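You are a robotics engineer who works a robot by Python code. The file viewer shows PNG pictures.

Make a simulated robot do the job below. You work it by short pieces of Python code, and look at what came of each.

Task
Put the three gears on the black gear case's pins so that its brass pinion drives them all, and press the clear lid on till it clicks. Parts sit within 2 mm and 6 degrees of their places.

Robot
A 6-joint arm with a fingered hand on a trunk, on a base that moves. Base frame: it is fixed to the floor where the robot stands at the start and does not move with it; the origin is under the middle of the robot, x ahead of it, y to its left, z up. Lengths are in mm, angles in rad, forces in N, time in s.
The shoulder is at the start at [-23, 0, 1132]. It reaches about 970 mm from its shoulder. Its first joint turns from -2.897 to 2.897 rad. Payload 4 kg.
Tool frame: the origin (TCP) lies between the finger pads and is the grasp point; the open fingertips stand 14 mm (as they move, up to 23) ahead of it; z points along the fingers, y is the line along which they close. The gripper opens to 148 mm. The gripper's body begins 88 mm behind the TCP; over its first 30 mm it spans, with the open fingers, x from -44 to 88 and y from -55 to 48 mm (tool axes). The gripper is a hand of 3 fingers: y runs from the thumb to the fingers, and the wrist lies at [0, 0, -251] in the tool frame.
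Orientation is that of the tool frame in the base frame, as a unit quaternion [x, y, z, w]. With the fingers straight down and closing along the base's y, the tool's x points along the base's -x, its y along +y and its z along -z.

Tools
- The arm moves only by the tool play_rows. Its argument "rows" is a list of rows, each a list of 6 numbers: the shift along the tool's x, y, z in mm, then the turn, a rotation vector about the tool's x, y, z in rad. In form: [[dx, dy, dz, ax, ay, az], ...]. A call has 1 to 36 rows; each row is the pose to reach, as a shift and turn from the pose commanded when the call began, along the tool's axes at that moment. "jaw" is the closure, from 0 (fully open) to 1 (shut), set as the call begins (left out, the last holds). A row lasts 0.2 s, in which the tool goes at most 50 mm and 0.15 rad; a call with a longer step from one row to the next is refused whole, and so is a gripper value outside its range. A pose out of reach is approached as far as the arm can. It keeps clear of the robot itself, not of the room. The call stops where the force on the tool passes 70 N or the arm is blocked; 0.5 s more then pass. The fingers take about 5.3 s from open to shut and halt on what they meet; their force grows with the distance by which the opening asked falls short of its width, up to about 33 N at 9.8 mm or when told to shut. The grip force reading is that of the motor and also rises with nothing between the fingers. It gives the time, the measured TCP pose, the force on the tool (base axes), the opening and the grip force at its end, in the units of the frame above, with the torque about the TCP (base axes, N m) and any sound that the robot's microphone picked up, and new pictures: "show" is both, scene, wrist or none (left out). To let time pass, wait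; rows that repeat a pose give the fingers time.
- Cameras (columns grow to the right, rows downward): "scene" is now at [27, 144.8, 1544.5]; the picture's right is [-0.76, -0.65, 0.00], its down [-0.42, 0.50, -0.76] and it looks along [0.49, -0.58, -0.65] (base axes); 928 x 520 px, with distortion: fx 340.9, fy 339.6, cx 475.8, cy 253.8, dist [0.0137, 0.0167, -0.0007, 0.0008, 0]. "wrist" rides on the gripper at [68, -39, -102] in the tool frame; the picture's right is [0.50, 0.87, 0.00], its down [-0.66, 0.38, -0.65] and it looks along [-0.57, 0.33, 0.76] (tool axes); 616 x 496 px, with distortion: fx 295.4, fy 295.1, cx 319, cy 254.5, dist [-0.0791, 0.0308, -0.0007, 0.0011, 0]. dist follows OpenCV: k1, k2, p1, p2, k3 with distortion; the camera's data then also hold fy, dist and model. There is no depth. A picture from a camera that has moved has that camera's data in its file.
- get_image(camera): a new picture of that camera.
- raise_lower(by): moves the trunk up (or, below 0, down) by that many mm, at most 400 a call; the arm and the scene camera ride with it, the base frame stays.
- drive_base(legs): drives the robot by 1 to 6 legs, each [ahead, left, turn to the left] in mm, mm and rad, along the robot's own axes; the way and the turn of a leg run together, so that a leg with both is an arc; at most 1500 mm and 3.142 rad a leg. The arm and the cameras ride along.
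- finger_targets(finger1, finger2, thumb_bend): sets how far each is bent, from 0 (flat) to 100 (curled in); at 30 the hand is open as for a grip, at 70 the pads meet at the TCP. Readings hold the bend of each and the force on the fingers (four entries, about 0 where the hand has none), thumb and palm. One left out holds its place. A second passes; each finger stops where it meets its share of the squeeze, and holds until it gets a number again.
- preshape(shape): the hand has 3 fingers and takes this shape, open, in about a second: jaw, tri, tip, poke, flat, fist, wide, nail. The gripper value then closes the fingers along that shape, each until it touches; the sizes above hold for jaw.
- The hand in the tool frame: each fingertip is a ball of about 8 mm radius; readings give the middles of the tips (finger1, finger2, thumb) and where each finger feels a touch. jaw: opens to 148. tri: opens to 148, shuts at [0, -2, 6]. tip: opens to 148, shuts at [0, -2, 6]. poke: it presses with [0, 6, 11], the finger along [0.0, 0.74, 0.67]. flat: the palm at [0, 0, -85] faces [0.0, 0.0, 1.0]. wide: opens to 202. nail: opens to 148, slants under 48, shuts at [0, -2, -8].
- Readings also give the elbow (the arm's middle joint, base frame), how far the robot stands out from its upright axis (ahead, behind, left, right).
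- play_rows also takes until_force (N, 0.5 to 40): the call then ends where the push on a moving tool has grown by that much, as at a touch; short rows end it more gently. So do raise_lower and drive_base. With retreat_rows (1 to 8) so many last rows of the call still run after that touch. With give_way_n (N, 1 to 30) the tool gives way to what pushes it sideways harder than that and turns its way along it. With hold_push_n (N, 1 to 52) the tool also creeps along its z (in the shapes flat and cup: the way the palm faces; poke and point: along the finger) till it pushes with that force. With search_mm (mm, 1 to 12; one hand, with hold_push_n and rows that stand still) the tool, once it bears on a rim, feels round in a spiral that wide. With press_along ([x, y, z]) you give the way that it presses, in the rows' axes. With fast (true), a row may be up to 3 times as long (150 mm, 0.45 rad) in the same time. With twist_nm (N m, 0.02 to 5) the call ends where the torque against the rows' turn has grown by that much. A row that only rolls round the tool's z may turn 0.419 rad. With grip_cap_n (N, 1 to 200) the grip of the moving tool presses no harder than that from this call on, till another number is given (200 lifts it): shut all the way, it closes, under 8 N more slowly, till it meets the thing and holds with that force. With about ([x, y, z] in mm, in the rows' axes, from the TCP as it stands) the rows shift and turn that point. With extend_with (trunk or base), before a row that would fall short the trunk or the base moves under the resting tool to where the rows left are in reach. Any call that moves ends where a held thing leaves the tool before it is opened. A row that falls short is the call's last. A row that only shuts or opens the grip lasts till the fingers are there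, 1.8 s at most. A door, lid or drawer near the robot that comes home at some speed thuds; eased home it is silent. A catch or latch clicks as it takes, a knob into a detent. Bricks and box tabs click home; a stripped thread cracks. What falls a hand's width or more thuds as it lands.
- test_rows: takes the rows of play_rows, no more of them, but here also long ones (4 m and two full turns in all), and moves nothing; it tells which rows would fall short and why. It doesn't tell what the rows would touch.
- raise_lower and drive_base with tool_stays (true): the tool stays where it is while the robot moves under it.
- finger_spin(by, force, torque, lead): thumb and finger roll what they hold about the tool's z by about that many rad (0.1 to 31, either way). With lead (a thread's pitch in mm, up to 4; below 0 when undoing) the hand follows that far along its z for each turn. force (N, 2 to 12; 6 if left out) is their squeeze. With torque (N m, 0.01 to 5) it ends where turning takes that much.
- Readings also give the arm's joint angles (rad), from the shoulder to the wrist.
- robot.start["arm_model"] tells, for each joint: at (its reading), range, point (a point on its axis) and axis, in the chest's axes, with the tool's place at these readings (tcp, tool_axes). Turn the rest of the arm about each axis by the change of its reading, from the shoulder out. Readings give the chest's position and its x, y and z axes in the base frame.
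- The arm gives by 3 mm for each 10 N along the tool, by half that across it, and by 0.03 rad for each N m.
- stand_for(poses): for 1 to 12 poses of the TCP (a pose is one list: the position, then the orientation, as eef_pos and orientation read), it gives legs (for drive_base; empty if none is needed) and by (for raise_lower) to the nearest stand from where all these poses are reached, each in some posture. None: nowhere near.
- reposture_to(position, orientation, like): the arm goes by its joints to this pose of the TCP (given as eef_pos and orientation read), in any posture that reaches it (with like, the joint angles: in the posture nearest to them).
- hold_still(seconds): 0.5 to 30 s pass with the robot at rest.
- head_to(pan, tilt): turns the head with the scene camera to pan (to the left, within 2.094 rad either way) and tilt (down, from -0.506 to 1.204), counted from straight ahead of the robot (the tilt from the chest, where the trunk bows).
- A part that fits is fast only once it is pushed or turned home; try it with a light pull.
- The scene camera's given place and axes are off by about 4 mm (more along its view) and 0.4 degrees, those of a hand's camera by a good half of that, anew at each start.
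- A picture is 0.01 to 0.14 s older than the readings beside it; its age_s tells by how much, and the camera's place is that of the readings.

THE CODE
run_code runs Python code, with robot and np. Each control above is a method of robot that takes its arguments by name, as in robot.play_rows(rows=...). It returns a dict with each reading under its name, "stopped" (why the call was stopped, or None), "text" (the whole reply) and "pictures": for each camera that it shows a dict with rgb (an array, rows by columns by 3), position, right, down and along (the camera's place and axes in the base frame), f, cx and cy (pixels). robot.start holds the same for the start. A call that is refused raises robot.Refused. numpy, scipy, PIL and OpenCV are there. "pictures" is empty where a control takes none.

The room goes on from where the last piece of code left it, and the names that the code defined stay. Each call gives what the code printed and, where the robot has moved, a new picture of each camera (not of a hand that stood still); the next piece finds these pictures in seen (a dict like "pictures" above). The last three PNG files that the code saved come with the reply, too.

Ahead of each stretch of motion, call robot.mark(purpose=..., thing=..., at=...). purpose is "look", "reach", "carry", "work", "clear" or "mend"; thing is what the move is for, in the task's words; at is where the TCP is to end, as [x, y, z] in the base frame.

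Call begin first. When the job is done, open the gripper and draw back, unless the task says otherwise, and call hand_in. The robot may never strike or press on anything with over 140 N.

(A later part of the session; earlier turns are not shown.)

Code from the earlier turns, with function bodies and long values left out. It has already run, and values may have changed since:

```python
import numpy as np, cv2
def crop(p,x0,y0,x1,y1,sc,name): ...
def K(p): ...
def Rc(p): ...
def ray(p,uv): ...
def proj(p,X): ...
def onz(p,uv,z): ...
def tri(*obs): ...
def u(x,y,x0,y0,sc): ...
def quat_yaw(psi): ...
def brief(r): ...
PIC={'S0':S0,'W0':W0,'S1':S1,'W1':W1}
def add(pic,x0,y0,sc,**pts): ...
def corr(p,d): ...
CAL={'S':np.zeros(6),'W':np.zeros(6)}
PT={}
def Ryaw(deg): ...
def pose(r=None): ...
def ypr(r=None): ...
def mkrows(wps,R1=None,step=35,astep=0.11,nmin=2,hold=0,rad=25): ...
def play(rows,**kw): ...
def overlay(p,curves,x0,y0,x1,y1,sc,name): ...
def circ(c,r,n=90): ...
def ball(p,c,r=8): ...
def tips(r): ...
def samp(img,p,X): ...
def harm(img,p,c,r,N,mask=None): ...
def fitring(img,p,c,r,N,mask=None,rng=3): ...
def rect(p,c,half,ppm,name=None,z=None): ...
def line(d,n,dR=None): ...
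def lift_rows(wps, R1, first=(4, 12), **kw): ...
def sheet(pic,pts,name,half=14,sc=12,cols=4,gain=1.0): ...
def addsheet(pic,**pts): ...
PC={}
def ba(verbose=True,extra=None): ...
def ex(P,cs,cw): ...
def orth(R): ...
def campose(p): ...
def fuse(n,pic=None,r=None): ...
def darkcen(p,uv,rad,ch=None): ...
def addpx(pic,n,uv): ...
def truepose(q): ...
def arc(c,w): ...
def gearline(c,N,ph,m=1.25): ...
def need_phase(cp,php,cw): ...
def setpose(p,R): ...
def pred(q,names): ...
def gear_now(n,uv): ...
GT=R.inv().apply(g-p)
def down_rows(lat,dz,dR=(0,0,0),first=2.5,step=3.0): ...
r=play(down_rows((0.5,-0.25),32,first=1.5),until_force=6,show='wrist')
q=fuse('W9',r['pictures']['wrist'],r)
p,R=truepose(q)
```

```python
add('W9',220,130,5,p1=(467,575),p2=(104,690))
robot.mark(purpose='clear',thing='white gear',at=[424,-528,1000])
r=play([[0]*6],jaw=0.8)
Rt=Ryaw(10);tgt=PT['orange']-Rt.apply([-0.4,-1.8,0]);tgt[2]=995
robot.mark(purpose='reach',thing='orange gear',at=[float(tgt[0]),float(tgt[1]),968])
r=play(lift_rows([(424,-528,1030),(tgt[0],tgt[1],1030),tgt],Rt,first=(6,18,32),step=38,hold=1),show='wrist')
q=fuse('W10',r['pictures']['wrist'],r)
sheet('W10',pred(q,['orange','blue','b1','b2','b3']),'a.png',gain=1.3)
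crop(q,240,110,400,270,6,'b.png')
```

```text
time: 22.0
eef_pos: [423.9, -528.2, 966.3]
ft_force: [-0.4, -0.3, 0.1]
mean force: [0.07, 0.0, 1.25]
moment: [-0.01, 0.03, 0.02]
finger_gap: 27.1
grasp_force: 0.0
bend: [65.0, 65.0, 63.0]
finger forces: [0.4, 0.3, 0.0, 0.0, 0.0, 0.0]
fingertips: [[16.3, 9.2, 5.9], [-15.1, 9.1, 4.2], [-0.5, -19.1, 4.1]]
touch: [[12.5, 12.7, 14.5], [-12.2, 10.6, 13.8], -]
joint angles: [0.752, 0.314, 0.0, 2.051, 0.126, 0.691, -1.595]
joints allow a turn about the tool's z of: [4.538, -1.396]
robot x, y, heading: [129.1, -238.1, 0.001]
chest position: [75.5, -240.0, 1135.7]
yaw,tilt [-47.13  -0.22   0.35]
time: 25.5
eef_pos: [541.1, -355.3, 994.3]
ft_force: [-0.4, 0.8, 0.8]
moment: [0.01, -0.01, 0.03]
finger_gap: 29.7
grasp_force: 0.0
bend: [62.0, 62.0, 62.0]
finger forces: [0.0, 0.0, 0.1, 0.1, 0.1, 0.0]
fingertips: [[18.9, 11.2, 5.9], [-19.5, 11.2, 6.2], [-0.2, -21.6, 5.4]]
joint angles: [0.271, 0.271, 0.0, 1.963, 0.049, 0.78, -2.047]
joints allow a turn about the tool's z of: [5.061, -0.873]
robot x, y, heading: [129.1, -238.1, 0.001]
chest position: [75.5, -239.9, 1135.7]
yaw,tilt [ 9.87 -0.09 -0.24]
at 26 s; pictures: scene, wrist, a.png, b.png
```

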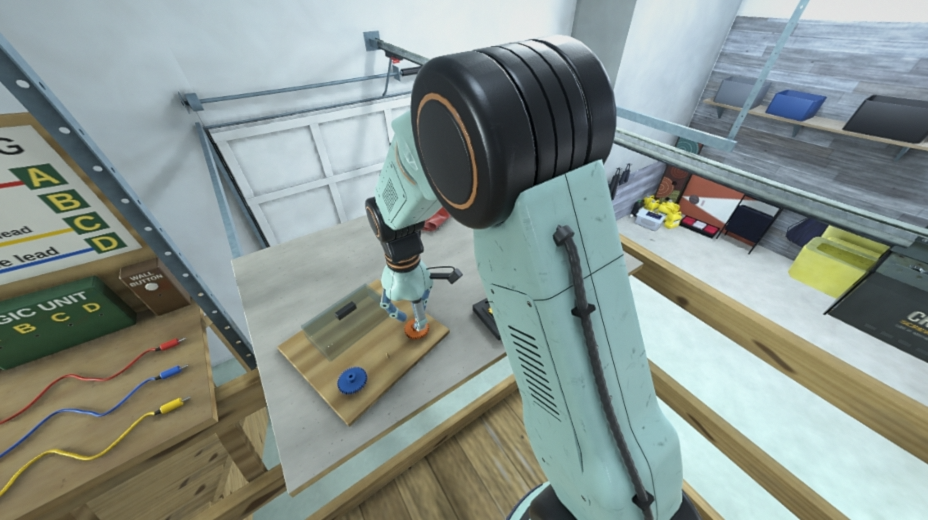

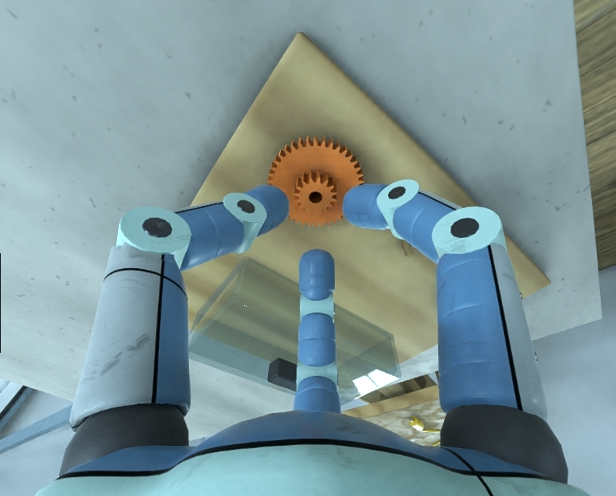

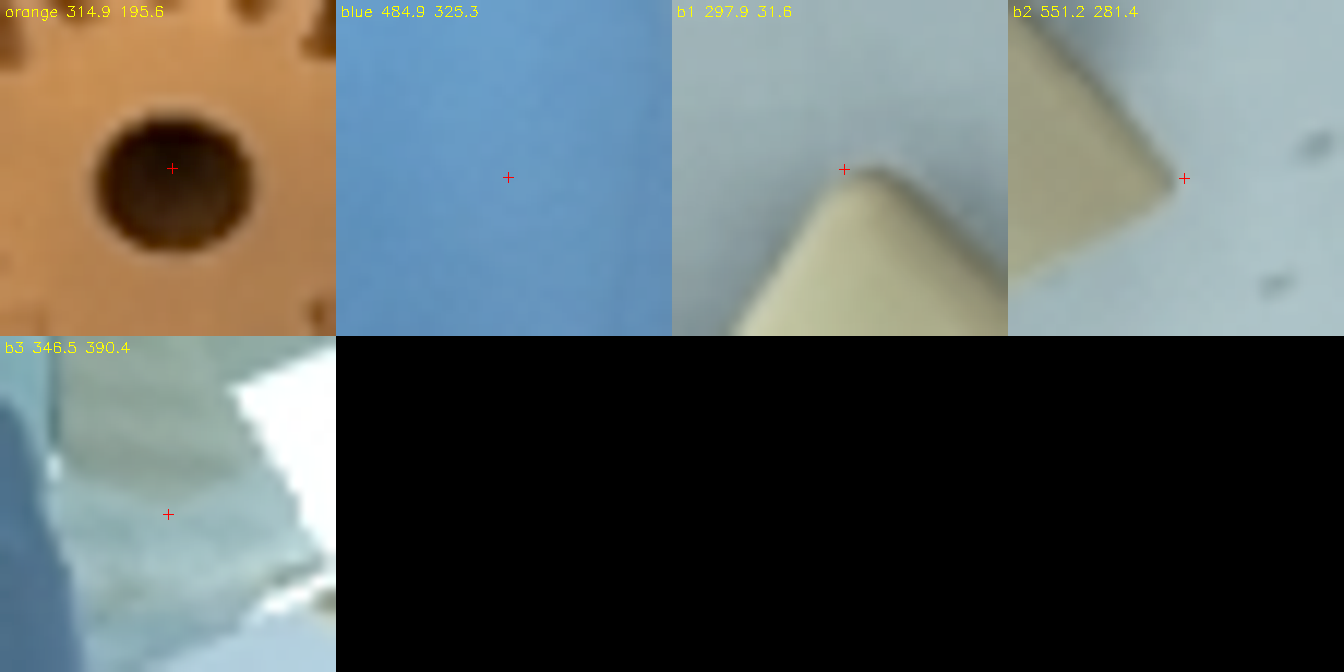

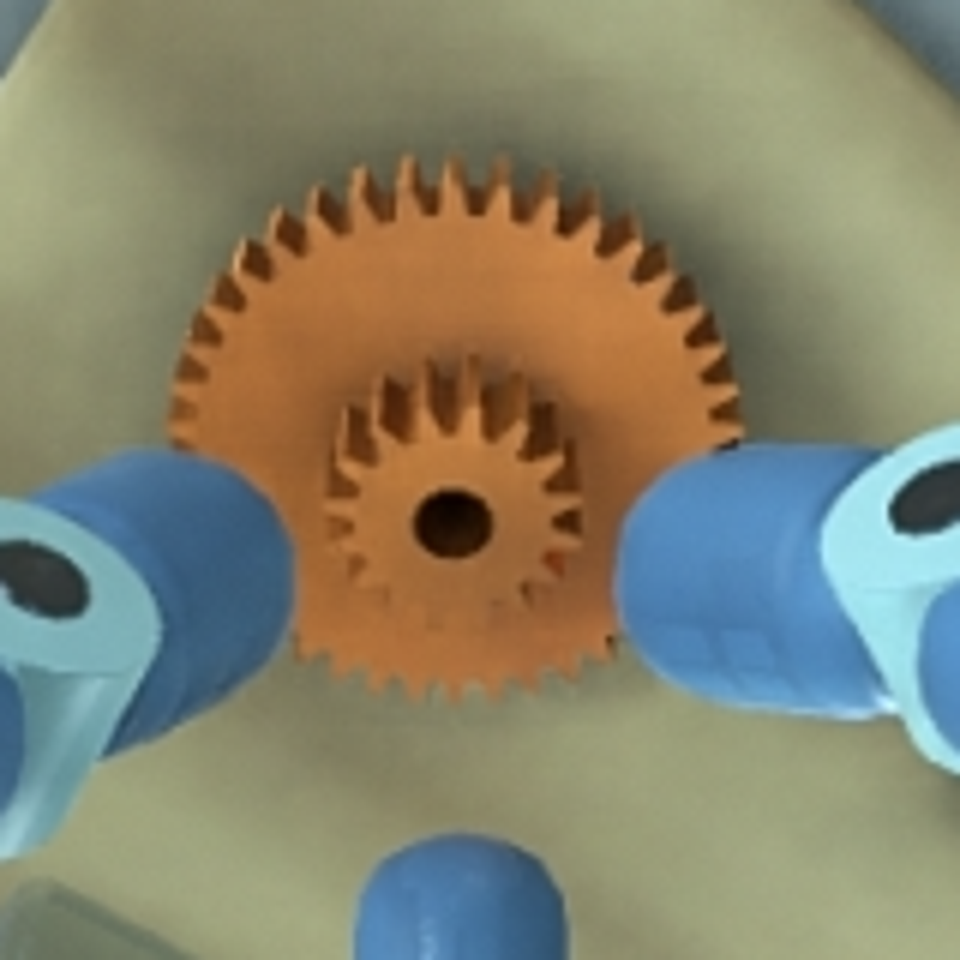

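```python
addsheet('W10',orange=(175,184),b1=(862,165),b2=(1182,190),b3=(170,505))
def ex(P,cs,cw):
    return [(P['white'][2]-954)/0.8,(P['p1'][2]-P['p2'][2])/.2,(P['p3'][2]-P['p2'][2])/.2,(P['orange'][2]-(P['white'][2]+P['blue'][2])/2)/.4]+[(P[a][2]-P['c1'][2])/.3 for a in('c2','c3','c4')]+[(P[a][2]-P['b1'][2])/.5 for a in('b2','b3')]
sol=ba(extra=ex)
crop(PIC['W10'],370,215,450,285,10,'a.png')
q=PC['W10'];print(truepose(q)[0]);print(onz(q,(407,256),945),onz(q,(407,256),950))
I=q['rgb'][...,0].astype(float)-q['rgb'][...,2]
print(fitring(I,q,PT['orange']-[0,0,10],24.6,40,arc(220,75)|arc(40,30),rng=1))
```

```text
b1 [ 492.73 -406.99  935.55] [0.5  0.52 0.93]
b2 [ 489.64 -149.1   935.42] [0.68 0.77 0.95]
b3 [ 737.07 -147.04  935.32] [1.06 0.91 1.  ]
blue [ 539.15 -197.7   972.07] [0.67 0.62 0.99]
c1 [ 495.06 -488.24  943.36] [0.7  0.62 1.02]
c2 [ 397.51 -459.34  943.17] [0.52 0.51 1.02]
c3 [ 349.07 -627.07  943.37] [0.56 0.6  1.03]
c4 [ 446.76 -655.37  943.45] [0.65 0.64 1.05]
orange [ 541.18 -357.53  963.16] [0.58 0.54 0.89]
p1 [ 423.3  -529.72  973.86] [0.55 0.49 1.02]
p2 [ 425.76 -564.56  973.93] [0.57 0.52 1.02]
p3 [ 404.92 -592.16  973.91] [0.57 0.57 1.02]
pin [ 444.79 -501.79  953.2 ] [0.71 0.51 1.58]
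white [ 539.6  -276.89  953.78] [0.61 0.54 0.77]
S0 pose noise [ 0.1  -0.05 -0.04];S1 pose noise [-0.13  0.05  0.06];W0 pose noise [0.28 0.17 0.64];W1 pose noise [-0.37  0.06  0.01];W10 pose noise [ 0.1  -0.14 -0.2 ];W2 pose noise [-0.26 -0.13 -0.32];W3 pose noise [-0.29  0.11  0.05];W4 pose noise [-0.07 -0.02 -0.08];W5 pose noise [-0.05 -0.12  0.14];W6 pose noise [-0.13  0.65 -0.  ];W7 pose noise [ 0.4  -0.59  0.09];W8 pose noise [-0.08 -0.08 -0.09];W9 pose noise [ 0.61  0.19 -0.11];
calS [ 1.31 -0.49 -3.13] [0.16 0.09 0.17] calW [ 0.13  1.23 -1.39] [0.19 0.21 0.35] sdW [0.54 0.74 0.78] [0.08 0.07 0.08] rms px 0.1862479885755155
[ 541.71 -355.39  993.88]
[ 544.47 -273.16  945.  ] [ 542.4  -277.49  950.  ]
(array([ 541.36, -357.52,  953.16]), np.float64(9.7), np.float64(3.48))
at 26 s; pictures: a.png
```

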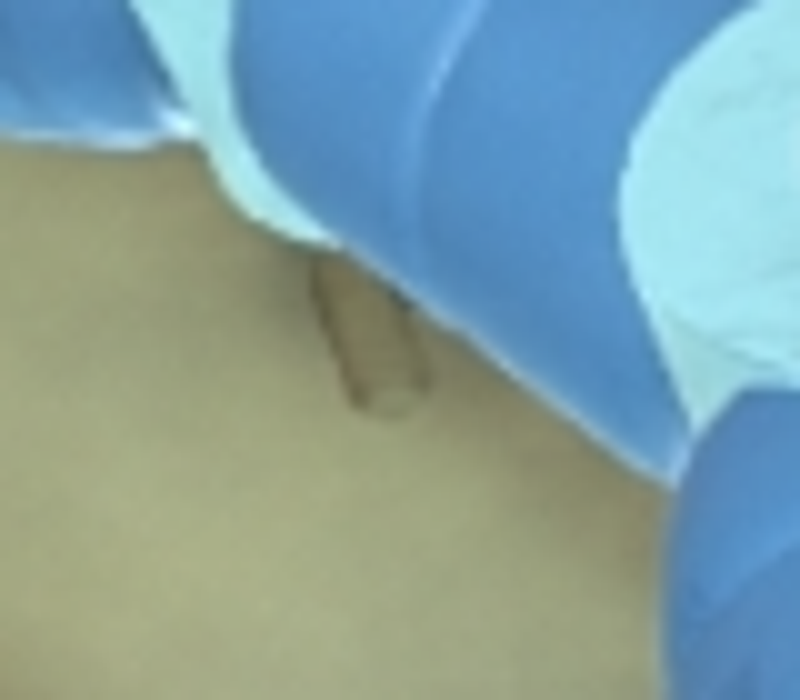

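```python
p,R=truepose(PC['W10']);setpose(p,R)
tgt=PT['orange']-R.apply([-0.4,-1.5,0]);tgt[2]=967.6;print(tgt)
robot.mark(purpose='reach',thing='orange gear',at=[float(v) for v in tgt])
d=tgt-p
r=play(down_rows(d[:2],-d[2],first=8,step=4),until_force=2.5,show='wrist')
q=fuse('W11',r['pictures']['wrist'],r);p,R=truepose(q)
c,sz=darkcen(q,proj(q,PT['orange'])[0],11,0);g=onz(q,c,963.0);off=R.inv().apply(g-p);print(c,sz,p,off)
if abs(off[2]-4.6)<1.3 and np.hypot(off[0]+.4,off[1]+1.5)<2:
    r=play([[0,0,float(max(0,off[2]-4.6)),0,0,0]]*3,jaw=1.0,grip_cap_n=18,show='wrist')
    q=fuse('W12',r['pictures']['wrist'],r)
crop(q,240,145,400,305,6,'a.png')
```

```text
[ 540.52 -356.13  967.6 ]
time: 27.3
eef_pos: [541.1, -357.8, 968.4]
ft_force: [-0.1, -0.5, -0.7]
moment: [0.0, 0.0, 0.02]
finger_gap: 29.7
grasp_force: 0.1
bend: [62.0, 62.0, 62.0]
finger forces: [0.0, 0.0, 0.0, 0.0, 0.1, 0.1]
fingertips: [[18.9, 11.2, 5.9], [-19.5, 11.2, 6.2], [-0.2, -21.6, 5.4]]
joint angles: [0.272, 0.314, 0.0, 1.988, 0.052, 0.714, -2.054]
joints allow a turn about the tool's z of: [5.061, -0.873]
robot x, y, heading: [129.1, -238.1, 0.001]
chest position: [75.5, -240.0, 1135.7]
yaw,tilt [ 9.87 -0.09 -0.24]
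[314.66 229.6 ] [11.83 15.1 ] [ 540.74 -357.19  968.22] [-1.19 -0.83  5.23]
time: 28.9
eef_pos: [539.3, -356.8, 968.1]
ft_force: [0.8, 0.5, 0.0]
mean force: [0.66, 0.51, 0.0]
moment: [-0.01, 0.02, 0.01]
finger_gap: 16.3
grasp_force: 12.6
bend: [67.0, 67.0, 65.0]
finger forces: [10.2, 11.4, 0.0, 0.1, 9.6, 0.0]
fingertips: [[12.0, 7.1, 4.6], [-11.2, 6.7, 5.5], [-1.0, -14.8, 4.9]]
touch: [[6.5, 4.8, 5.2], [-8.8, 3.8, 5.8], [-0.1, -9.2, 4.7]]
joint angles: [0.272, 0.316, 0.0, 1.988, 0.054, 0.71, -2.054]
joints allow a turn about the tool's z of: [5.061, -0.873]
robot x, y, heading: [129.1, -238.1, 0.001]
chest position: [75.6, -240.0, 1135.7]
yaw,tilt [ 9.76 -0.09 -0.24]
at 29 s; pictures: scene, wrist, a.png
```

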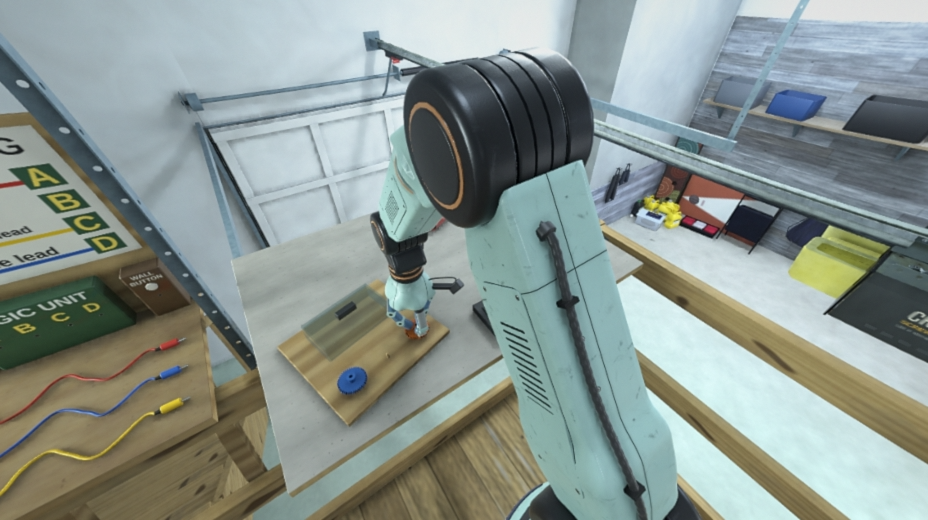

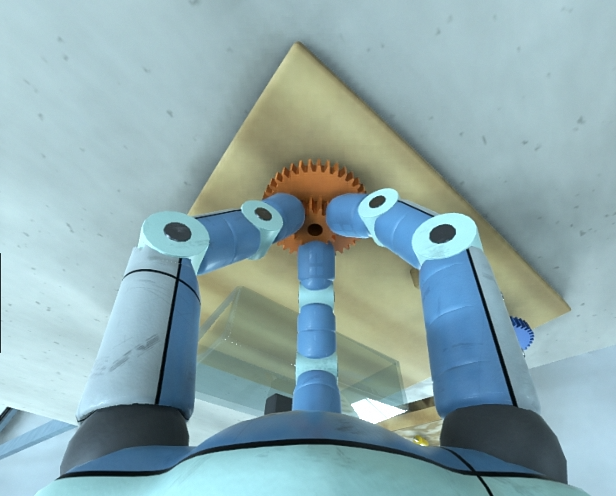

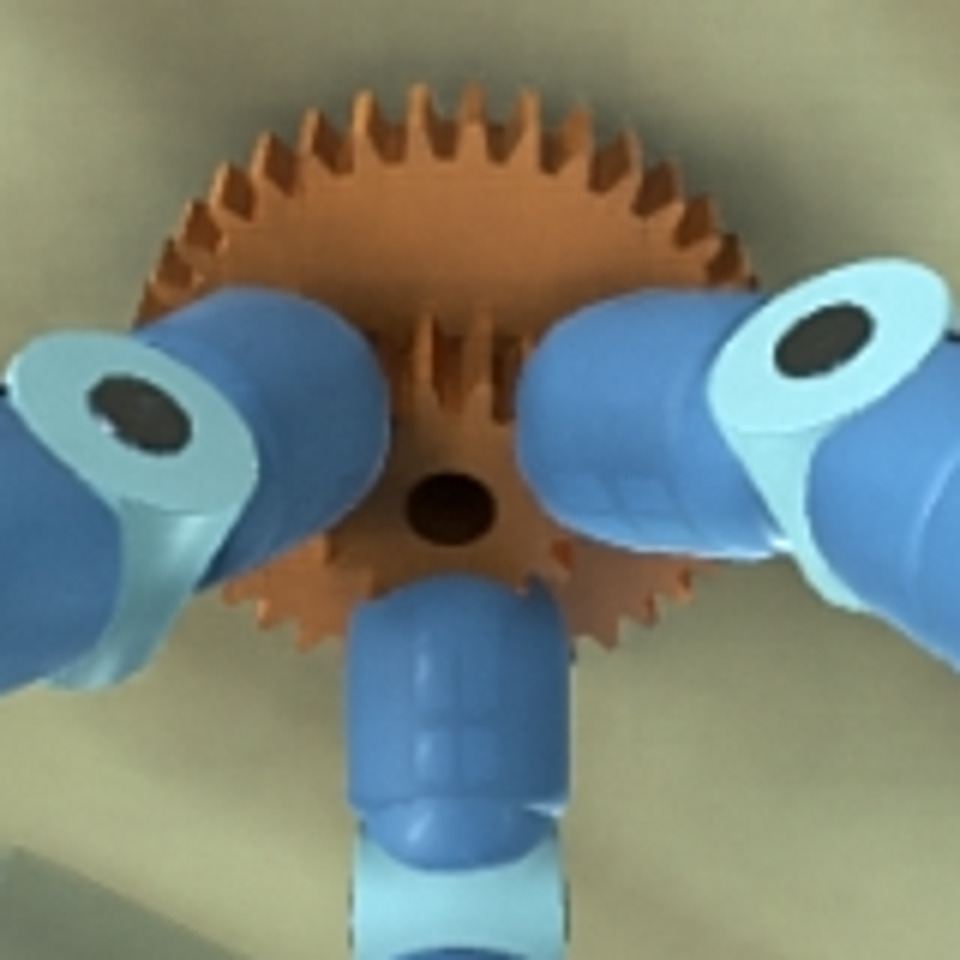

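```python
q=corr(PIC['W12'],CAL['W']);p,R=truepose(q);setpose(p,R)
c,sz=darkcen(q,(314,229),11,0);g=onz(q,c,963.0);GT=R.inv().apply(g-p);print(c,sz,GT)
robot.mark(purpose='carry',thing='orange gear',at=[425.5,-563.5,975])
r=play(lift_rows([(p[0],p[1],1040),(451,-530,1035)],Ryaw(10),first=(3,10,20,32),step=38,hold=1),show='wrist')
q=fuse('W13',r['pictures']['wrist'],r)
sheet('W13',pred(q,['p1','p2','p3','pin','c1','c2','c3','c4']),'a.png',gain=1.3)
crop(q,240,80,420,260,6,'b.png')
```

```text
[314.2  229.22] [12.02 15.56] [-0.64 -1.37  4.48]
time: 31.8
eef_pos: [449.7, -531.1, 1035.5]
ft_force: [0.8, -0.1, 0.5]
moment: [0.01, 0.01, -0.01]
finger_gap: 16.6
grasp_force: 12.5
bend: [67.0, 67.0, 65.0]
finger forces: [11.2, 11.9, 0.0, 0.0, 11.5, 0.0]
fingertips: [[12.0, 7.1, 4.6], [-11.2, 6.7, 5.5], [-1.0, -14.8, 4.9]]
touch: [[7.2, 5.5, 6.3], [-7.7, 4.7, 5.2], [0.2, -9.8, 5.0]]
joint angles: [0.733, 0.234, 0.0, 1.918, 0.11, 0.897, -2.541]
joints allow a turn about the tool's z of: [5.411, -0.349]
robot x, y, heading: [129.1, -238.1, 0.001]
chest position: [75.5, -239.9, 1135.7]
yaw,tilt [ 9.76  0.01 -0.11]
at 32 s; pictures: scene, wrist, a.png, b.png
```

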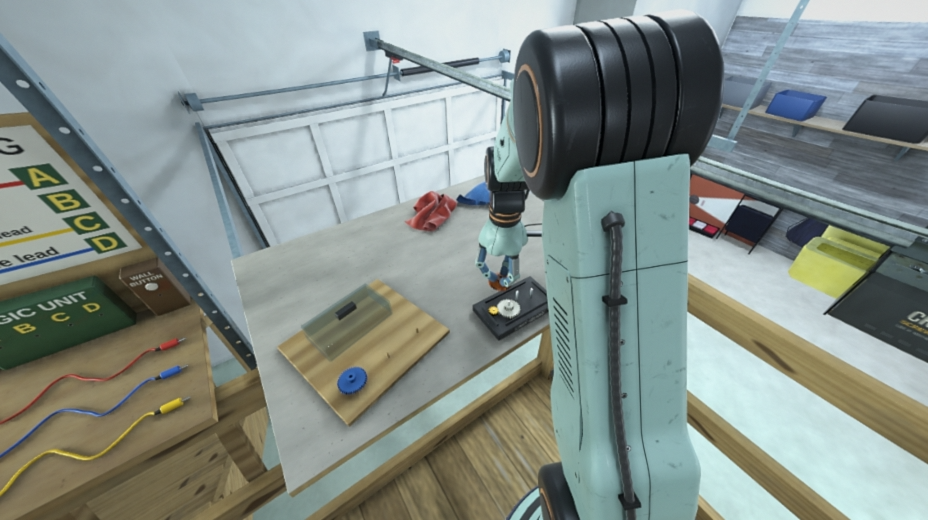

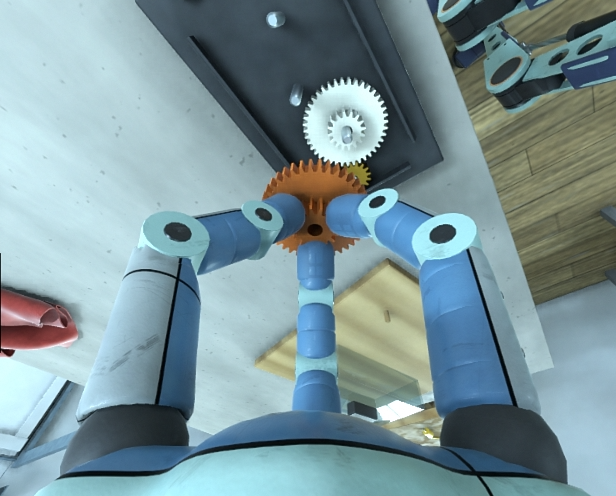

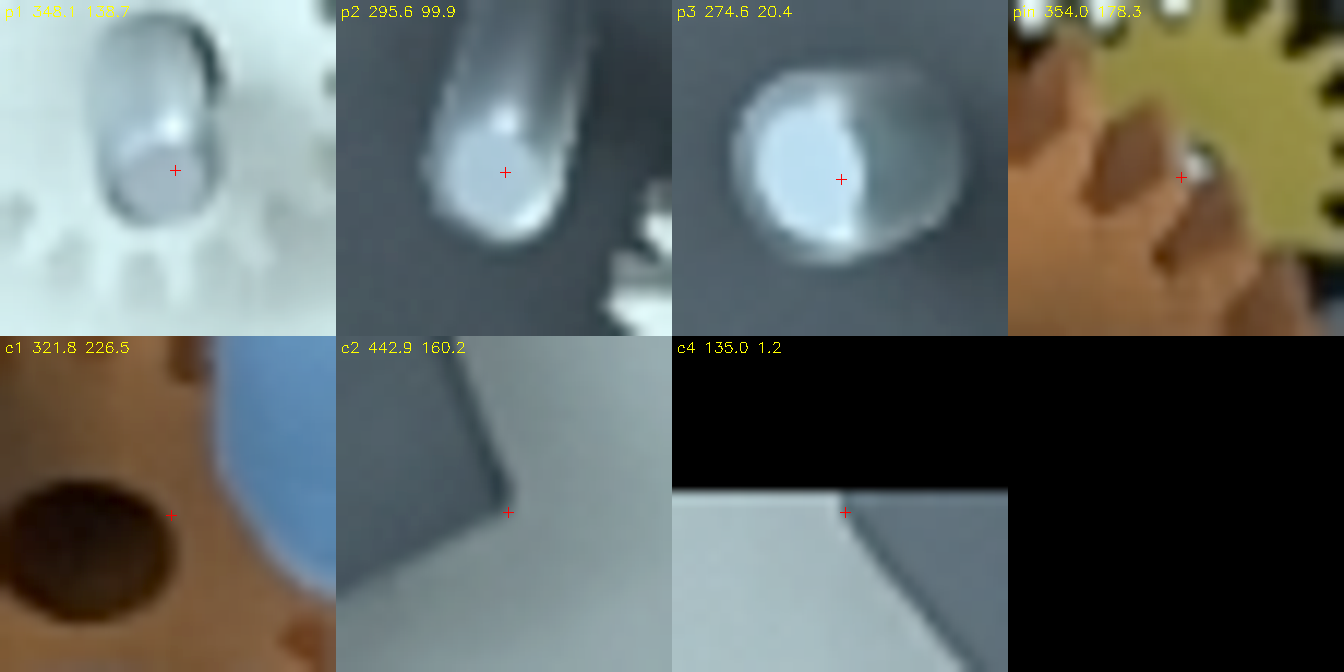

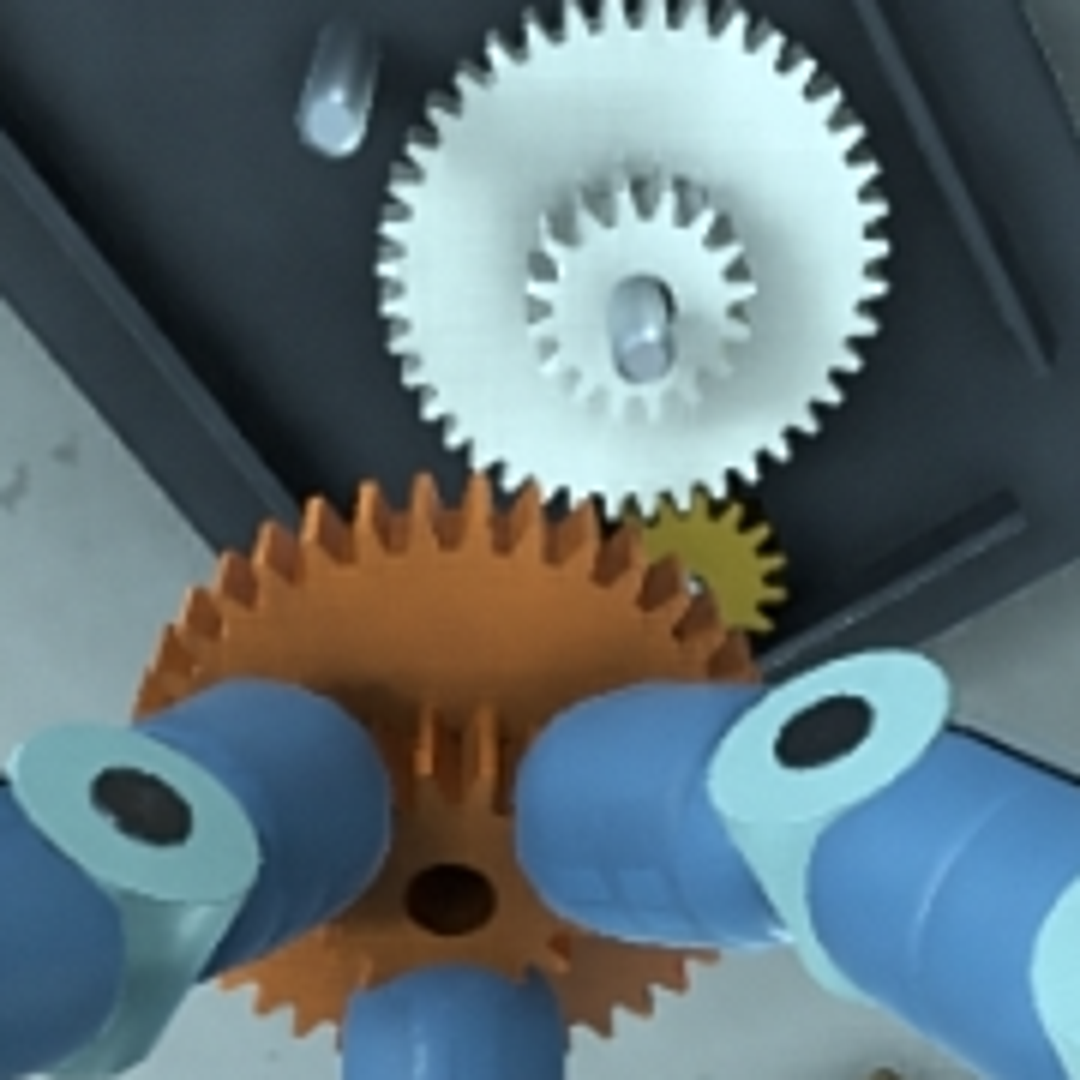

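```python
addsheet('W13',p1=(158,168),p2=(495,168),p3=(816,165),c2=(515,508))
sol=ba(extra=ex)
g=gear_now('W13',(314,229));q=PC['W13'];p,R=truepose(q);GT=R.inv().apply(g-p);print(GT)
FL=np.mean([PT[c][2] for c in('c1','c2','c3','c4')]);print('floor',FL)
G=q['rgb'][...,1].astype(float)
cw=np.r_[PT['p1'][:2],FL+18]
a=fitring(G,q,cw,10,16,rng=1);print(a);b=fitring(G,q,cw-[0,0,10],24.8,40,~arc(40,40),rng=1);print(b)
php=np.degrees(np.angle(harm(G,q,cw,10,16)))/16
I=q['rgb'][...,0].astype(float)
ph=np.degrees(np.angle(harm(I,q,g-[0,0,10],24.2,40,arc(220,40))))/40
nph=need_phase(PT['p1'],php,PT['p2']);print(php,ph,nph)
cv=[(gearline(g-[0,0,10],40,ph),(0,255,255)),(gearline(cw,16,php),(255,0,0)),(gearline(cw-[0,0,10],40,b[2]),(255,0,0)),(circ(g,3.4,30),(0,255,0))]
overlay(q,cv,250,70,410,260,6,'a.png')
```

```text
b1 [ 492.96 -407.04  935.64] [0.45 0.47 0.93]
b2 [ 489.87 -149.2   935.4 ] [0.65 0.72 0.96]
b3 [ 737.28 -147.08  935.36] [1.04 0.84 1.  ]
blue [ 539.38 -197.74  972.03] [0.63 0.56 0.99]
c1 [ 495.27 -488.35  943.61] [0.64 0.57 1.01]
c2 [ 397.64 -459.46  943.5 ] [0.45 0.45 1.01]
c3 [ 349.31 -627.23  943.58] [0.51 0.57 1.03]
c4 [ 447.07 -655.53  943.68] [0.57 0.61 1.04]
orange [ 541.43 -357.54  963.15] [0.53 0.48 0.89]
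p1 [ 423.8  -529.92  973.61] [0.46 0.43 1.01]
p2 [ 426.12 -564.7   973.77] [0.47 0.45 1.01]
p3 [ 405.35 -592.59  973.69] [0.47 0.5  1.01]
pin [ 445.12 -501.87  953.2 ] [0.65 0.45 1.57]
white [ 539.84 -276.92  953.77] [0.56 0.47 0.78]
S0 pose noise [ 0.1  -0.06 -0.05];S1 pose noise [-0.12  0.05  0.07];W0 pose noise [0.26 0.17 0.54];W1 pose noise [-0.44 -0.07  0.14];W10 pose noise [ 0.14 -0.34 -0.14];W13 pose noise [ 0.02  0.32 -0.45];W2 pose noise [-0.26 -0.09 -0.35];W3 pose noise [-0.29  0.12  0.02];W4 pose noise [-0.08 -0.02 -0.11];W5 pose noise [-0.05 -0.11  0.1 ];W6 pose noise [-0.07  0.68  0.2 ];W7 pose noise [ 0.37 -0.61  0.27];W8 pose noise [-0.1  -0.09  0.07];W9 pose noise [ 0.67  0.1  -0.19];
calS [ 1.11 -0.52 -3.11] [0.17 0.09 0.15] calW [ 0.26  1.43 -1.24] [0.19 0.18 0.32] sdW [0.48 0.72 0.78] [0.08 0.07 0.08] rms px 0.1946542952785324
W13 hole [314.24 229.3 ] [11.95 15.74] gear [ 451.38 -530.44 1031.18] tcp [ 450.31 -529.44 1035.66] [ 9.75  0.04 -0.18]
[-0.87 -1.17  4.48]
floor 943.5904972080607
(array([ 423.49, -529.65,  961.59]), np.float64(21.9), np.float64(5.84))
(array([ 423.37, -529.79,  951.59]), np.float64(41.4), np.float64(1.45))
5.08597284198475 -1.31107131328883 -1.1805005673534055
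at 32 s; pictures: a.png
```

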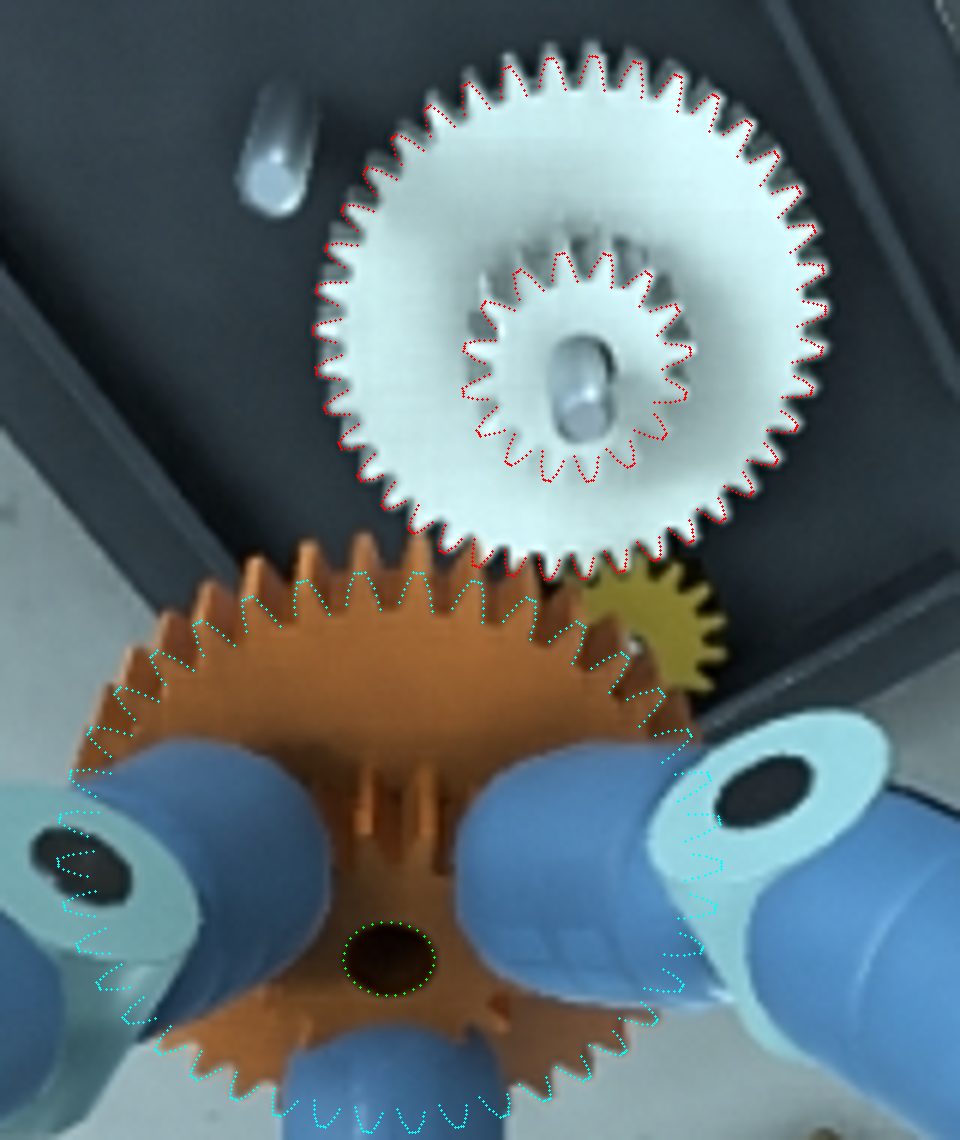

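```python
setpose(*truepose(PC['W13']))
Rt=Ryaw(9.7);tgt=PT['p2']-Rt.apply(GT);tgt[2]=1011;print(tgt)
robot.mark(purpose='carry',thing='orange gear',at=[float(tgt[0]),float(tgt[1]),975])
r=play(mkrows([tgt+[1,1.5,10],tgt],Rt,step=16,hold=1),show='wrist')
q=fuse('W14',r['pictures']['wrist'],r)
sheet('W14',pred(q,['p1','p2','p3','pin','c1','c2','c3','c4']),'a.png',gain=1.3)
p,R=truepose(q);print(p+R.apply(GT)-PT['p2'])
```

```text
[ 425.07 -563.7  1011.  ]
time: 33.2
eef_pos: [425.1, -564.1, 1011.4]
ft_force: [0.1, 0.3, -0.7]
moment: [0.01, 0.02, 0.01]
finger_gap: 16.6
grasp_force: 12.8
bend: [67.0, 67.0, 65.0]
finger forces: [10.7, 11.4, 0.1, 0.0, 11.2, 0.0]
fingertips: [[12.0, 7.1, 4.6], [-11.2, 6.7, 5.5], [-1.0, -14.8, 4.9]]
touch: [[6.4, 4.1, 4.9], [-8.0, 4.2, 5.7], [0.1, -9.7, 5.3]]
joint angles: [0.819, 0.291, 0.0, 1.925, 0.117, 0.841, -2.637]
joints allow a turn about the tool's z of: [5.585, -0.349]
robot x, y, heading: [129.1, -238.1, 0.001]
chest position: [75.6, -240.0, 1135.7]
yaw,tilt [ 9.87 -0.26  0.32]
[ 0.49 -0.16 32.94]
at 33 s; pictures: scene, wrist, a.png
```

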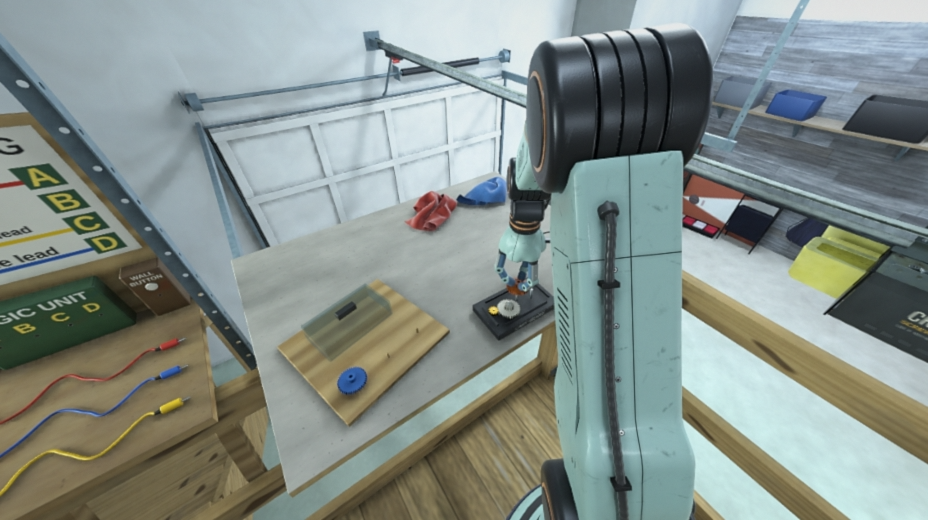

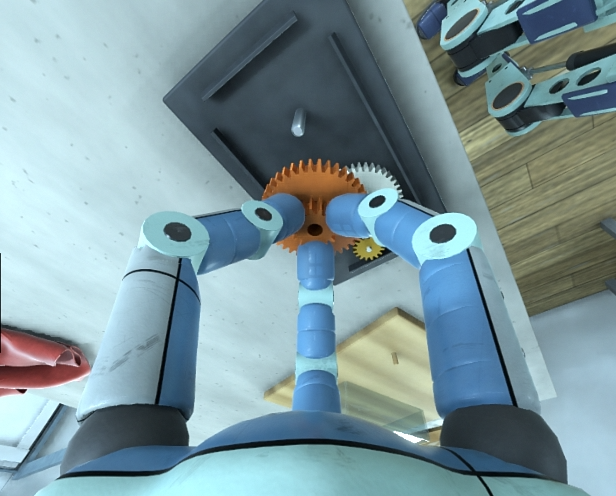

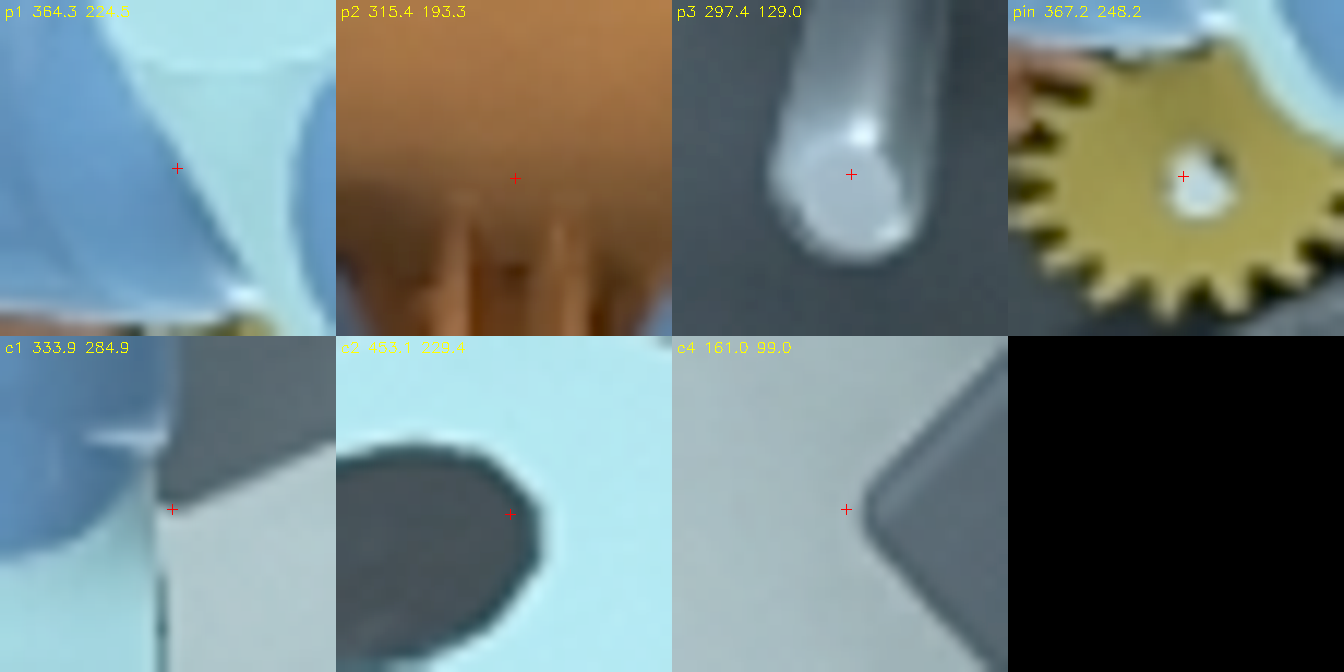

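```python
addsheet('W14',p3=(851,182),pin=(1199,190),c4=(858,516))
sol=ba(False,extra=ex)
g=gear_now('W14',(314,229));d=PT['p2']-g;print(d)
assert np.hypot(*d[:2])<2
r=play(down_rows(0.8*d[:2],g[2]-(FL+27)+2.5),until_force=6,show='wrist')
q=fuse('W15',r['pictures']['wrist'],r)
crop(q,220,130,440,290,5,'a.png')
p,R=truepose(q);print(p,p+R.apply(GT)-np.r_[PT['p2'][:2],FL+27])
```

```text
calS [ 1.24 -0.69 -3.12] [0.16 0.09 0.15] calW [ 0.3   1.36 -1.28] [0.2  0.18 0.31] sdW [0.44 0.71 0.77] [0.08 0.07 0.07] rms px 0.19701835580956026
W14 hole [314.18 229.21] [11.96 15.71] gear [ 426.4  -565.16 1006.74] tcp [ 425.49 -564.06 1011.23] [ 9.84 -0.24  0.32]
[ -0.3    0.5  -33.07]
time: 37.0
eef_pos: [425.0, -564.6, 974.8]
ft_force: [0.9, -0.3, 1.6]
moment: [-0.01, 0.01, 0.02]
finger_gap: 16.5
grasp_force: 16.9
bend: [67.0, 67.0, 65.0]
finger forces: [14.1, 15.2, 0.0, 0.0, 15.0, 0.0]
fingertips: [[12.0, 7.1, 4.6], [-11.2, 6.7, 5.5], [0.4, -13.9, 4.5]]
touch: [[7.4, 4.7, 4.5], [-7.5, 3.8, 5.0], [-1.1, -9.2, 4.6]]
joint angles: [0.812, 0.353, 0.0, 1.957, 0.126, 0.749, -2.642]
joints allow a turn about the tool's z of: [5.585, -0.349]
robot x, y, heading: [129.1, -238.1, 0.001]
chest position: [75.5, -240.0, 1135.7]
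stopped in row 15: the force on the tool changed by as much as was asked; the commanded pose now lies on the row's line, as far along as the tool got
yaw,tilt [ 9.98 -0.26  0.32]
[ 426.   -564.1   974.74] [ 0.94 -0.45 -0.34]
at 37 s; pictures: scene, wrist, a.png
```

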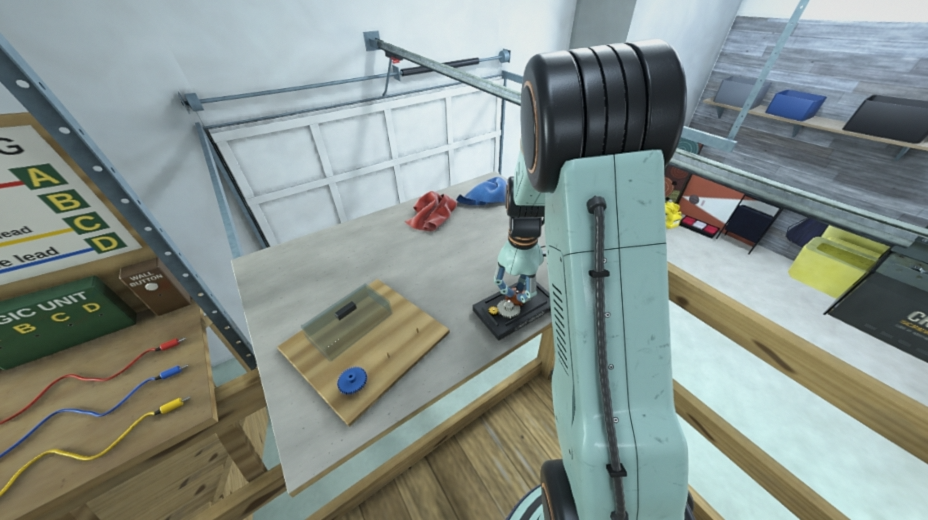

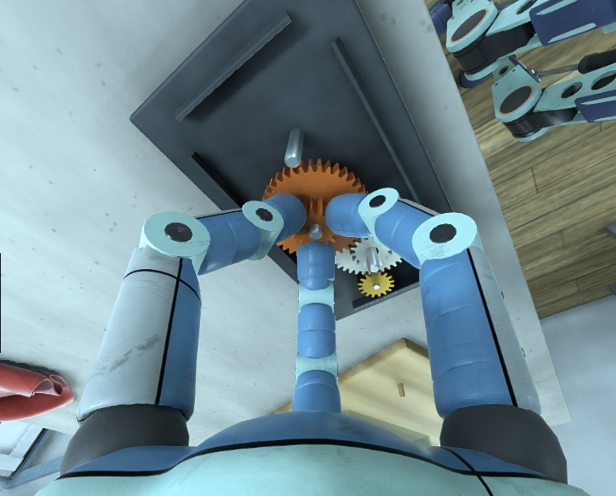

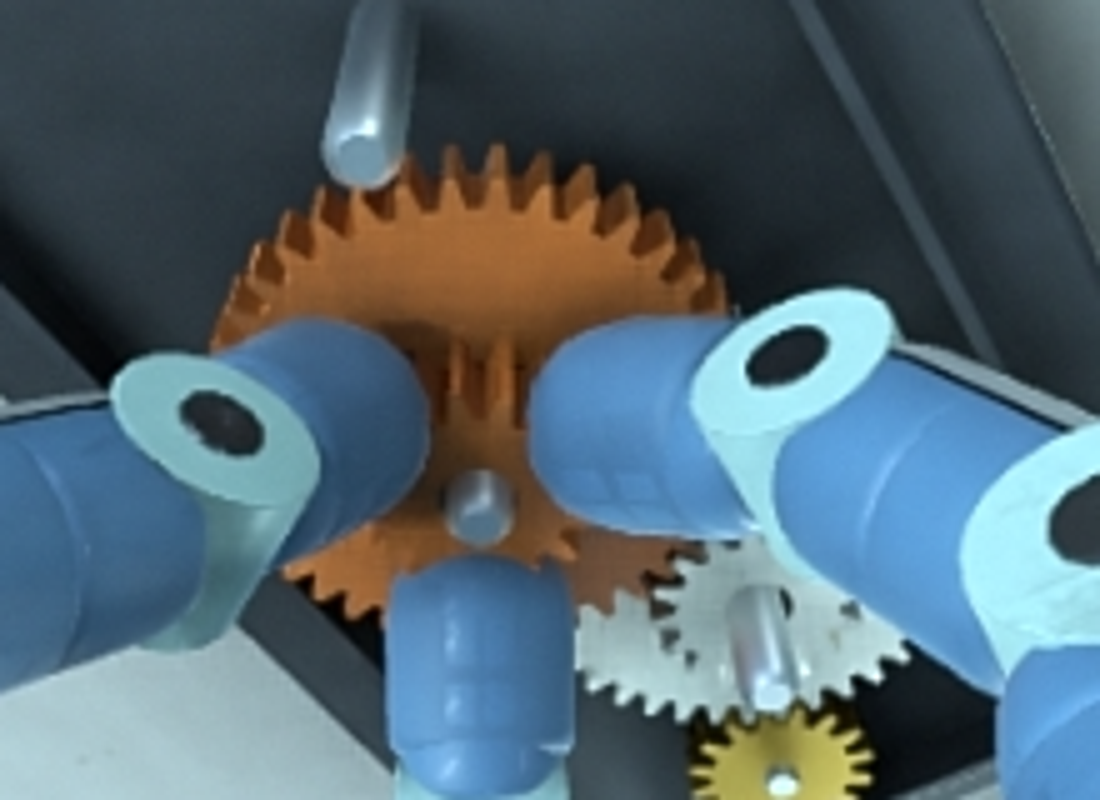

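```python
add('W15',220,130,5,p3=(365,148),pin=(782,782),p1=(771,685),p2=(479,514))
robot.mark(purpose='clear',thing='orange gear',at=[425.5,-564,1010])
r=play([[0]*6],jaw=0.81)
Rt=Ryaw(-36);tgt=PT['blue']-Rt.apply([-0.5,-1.0,0]);tgt[2]=1003
robot.mark(purpose='reach',thing='blue gear',at=[float(tgt[0]),float(tgt[1]),976.5])
r=play(lift_rows([(425.5,-564,1035),(tgt[0],tgt[1],1035),tgt],Rt,first=(6,18),step=42,hold=1),show='wrist')
q=fuse('W16',r['pictures']['wrist'],r)
sheet('W16',pred(q,['blue','b1','b2','b3']),'a.png',gain=1.3)
crop(q,240,110,400,270,6,'b.png')
```

```text
time: 38.3
eef_pos: [424.8, -564.4, 974.8]
ft_force: [-0.6, 0.2, 0.1]
mean force: [-0.04, -0.09, 0.84]
moment: [0.02, 0.01, 0.02]
finger_gap: 27.3
grasp_force: 0.1
bend: [64.0, 65.0, 63.0]
finger forces: [0.2, 0.4, 0.0, 0.0, 0.2, 0.1]
fingertips: [[18.3, 10.0, 5.1], [-14.9, 9.0, 5.3], [0.4, -19.6, 5.1]]
touch: [-, [-14.6, 9.5, 13.2], -]
joint angles: [0.812, 0.351, 0.0, 1.958, 0.126, 0.749, -2.644]
joints allow a turn about the tool's z of: [5.585, -0.349]
robot x, y, heading: [129.1, -238.1, 0.001]
chest position: [75.5, -240.0, 1135.7]
yaw,tilt [ 9.98 -0.26  0.32]
time: 42.0
eef_pos: [538.8, -196.3, 1005.6]
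ft_force: [-0.5, 0.1, 0.6]
moment: [0.07, -0.01, 0.0]
finger_gap: 27.1
grasp_force: 0.0
bend: [63.0, 63.0, 63.0]
finger forces: [0.0, 0.0, 0.0, 0.0, 0.0, 0.1]
fingertips: [[18.9, 10.9, 6.1], [-18.3, 11.5, 5.8], [-0.4, -22.3, 6.2]]
joint angles: [-0.101, 0.22, 0.0, 2.0, -0.012, 0.798, -0.833]
joints allow a turn about the tool's z of: [3.84, -2.094]
robot x, y, heading: [129.1, -238.1, 0.001]
chest position: [75.4, -240.1, 1135.7]
yaw,tilt [-36.11   0.25   0.04]
at 42 s; pictures: scene, wrist, a.png, b.png
```

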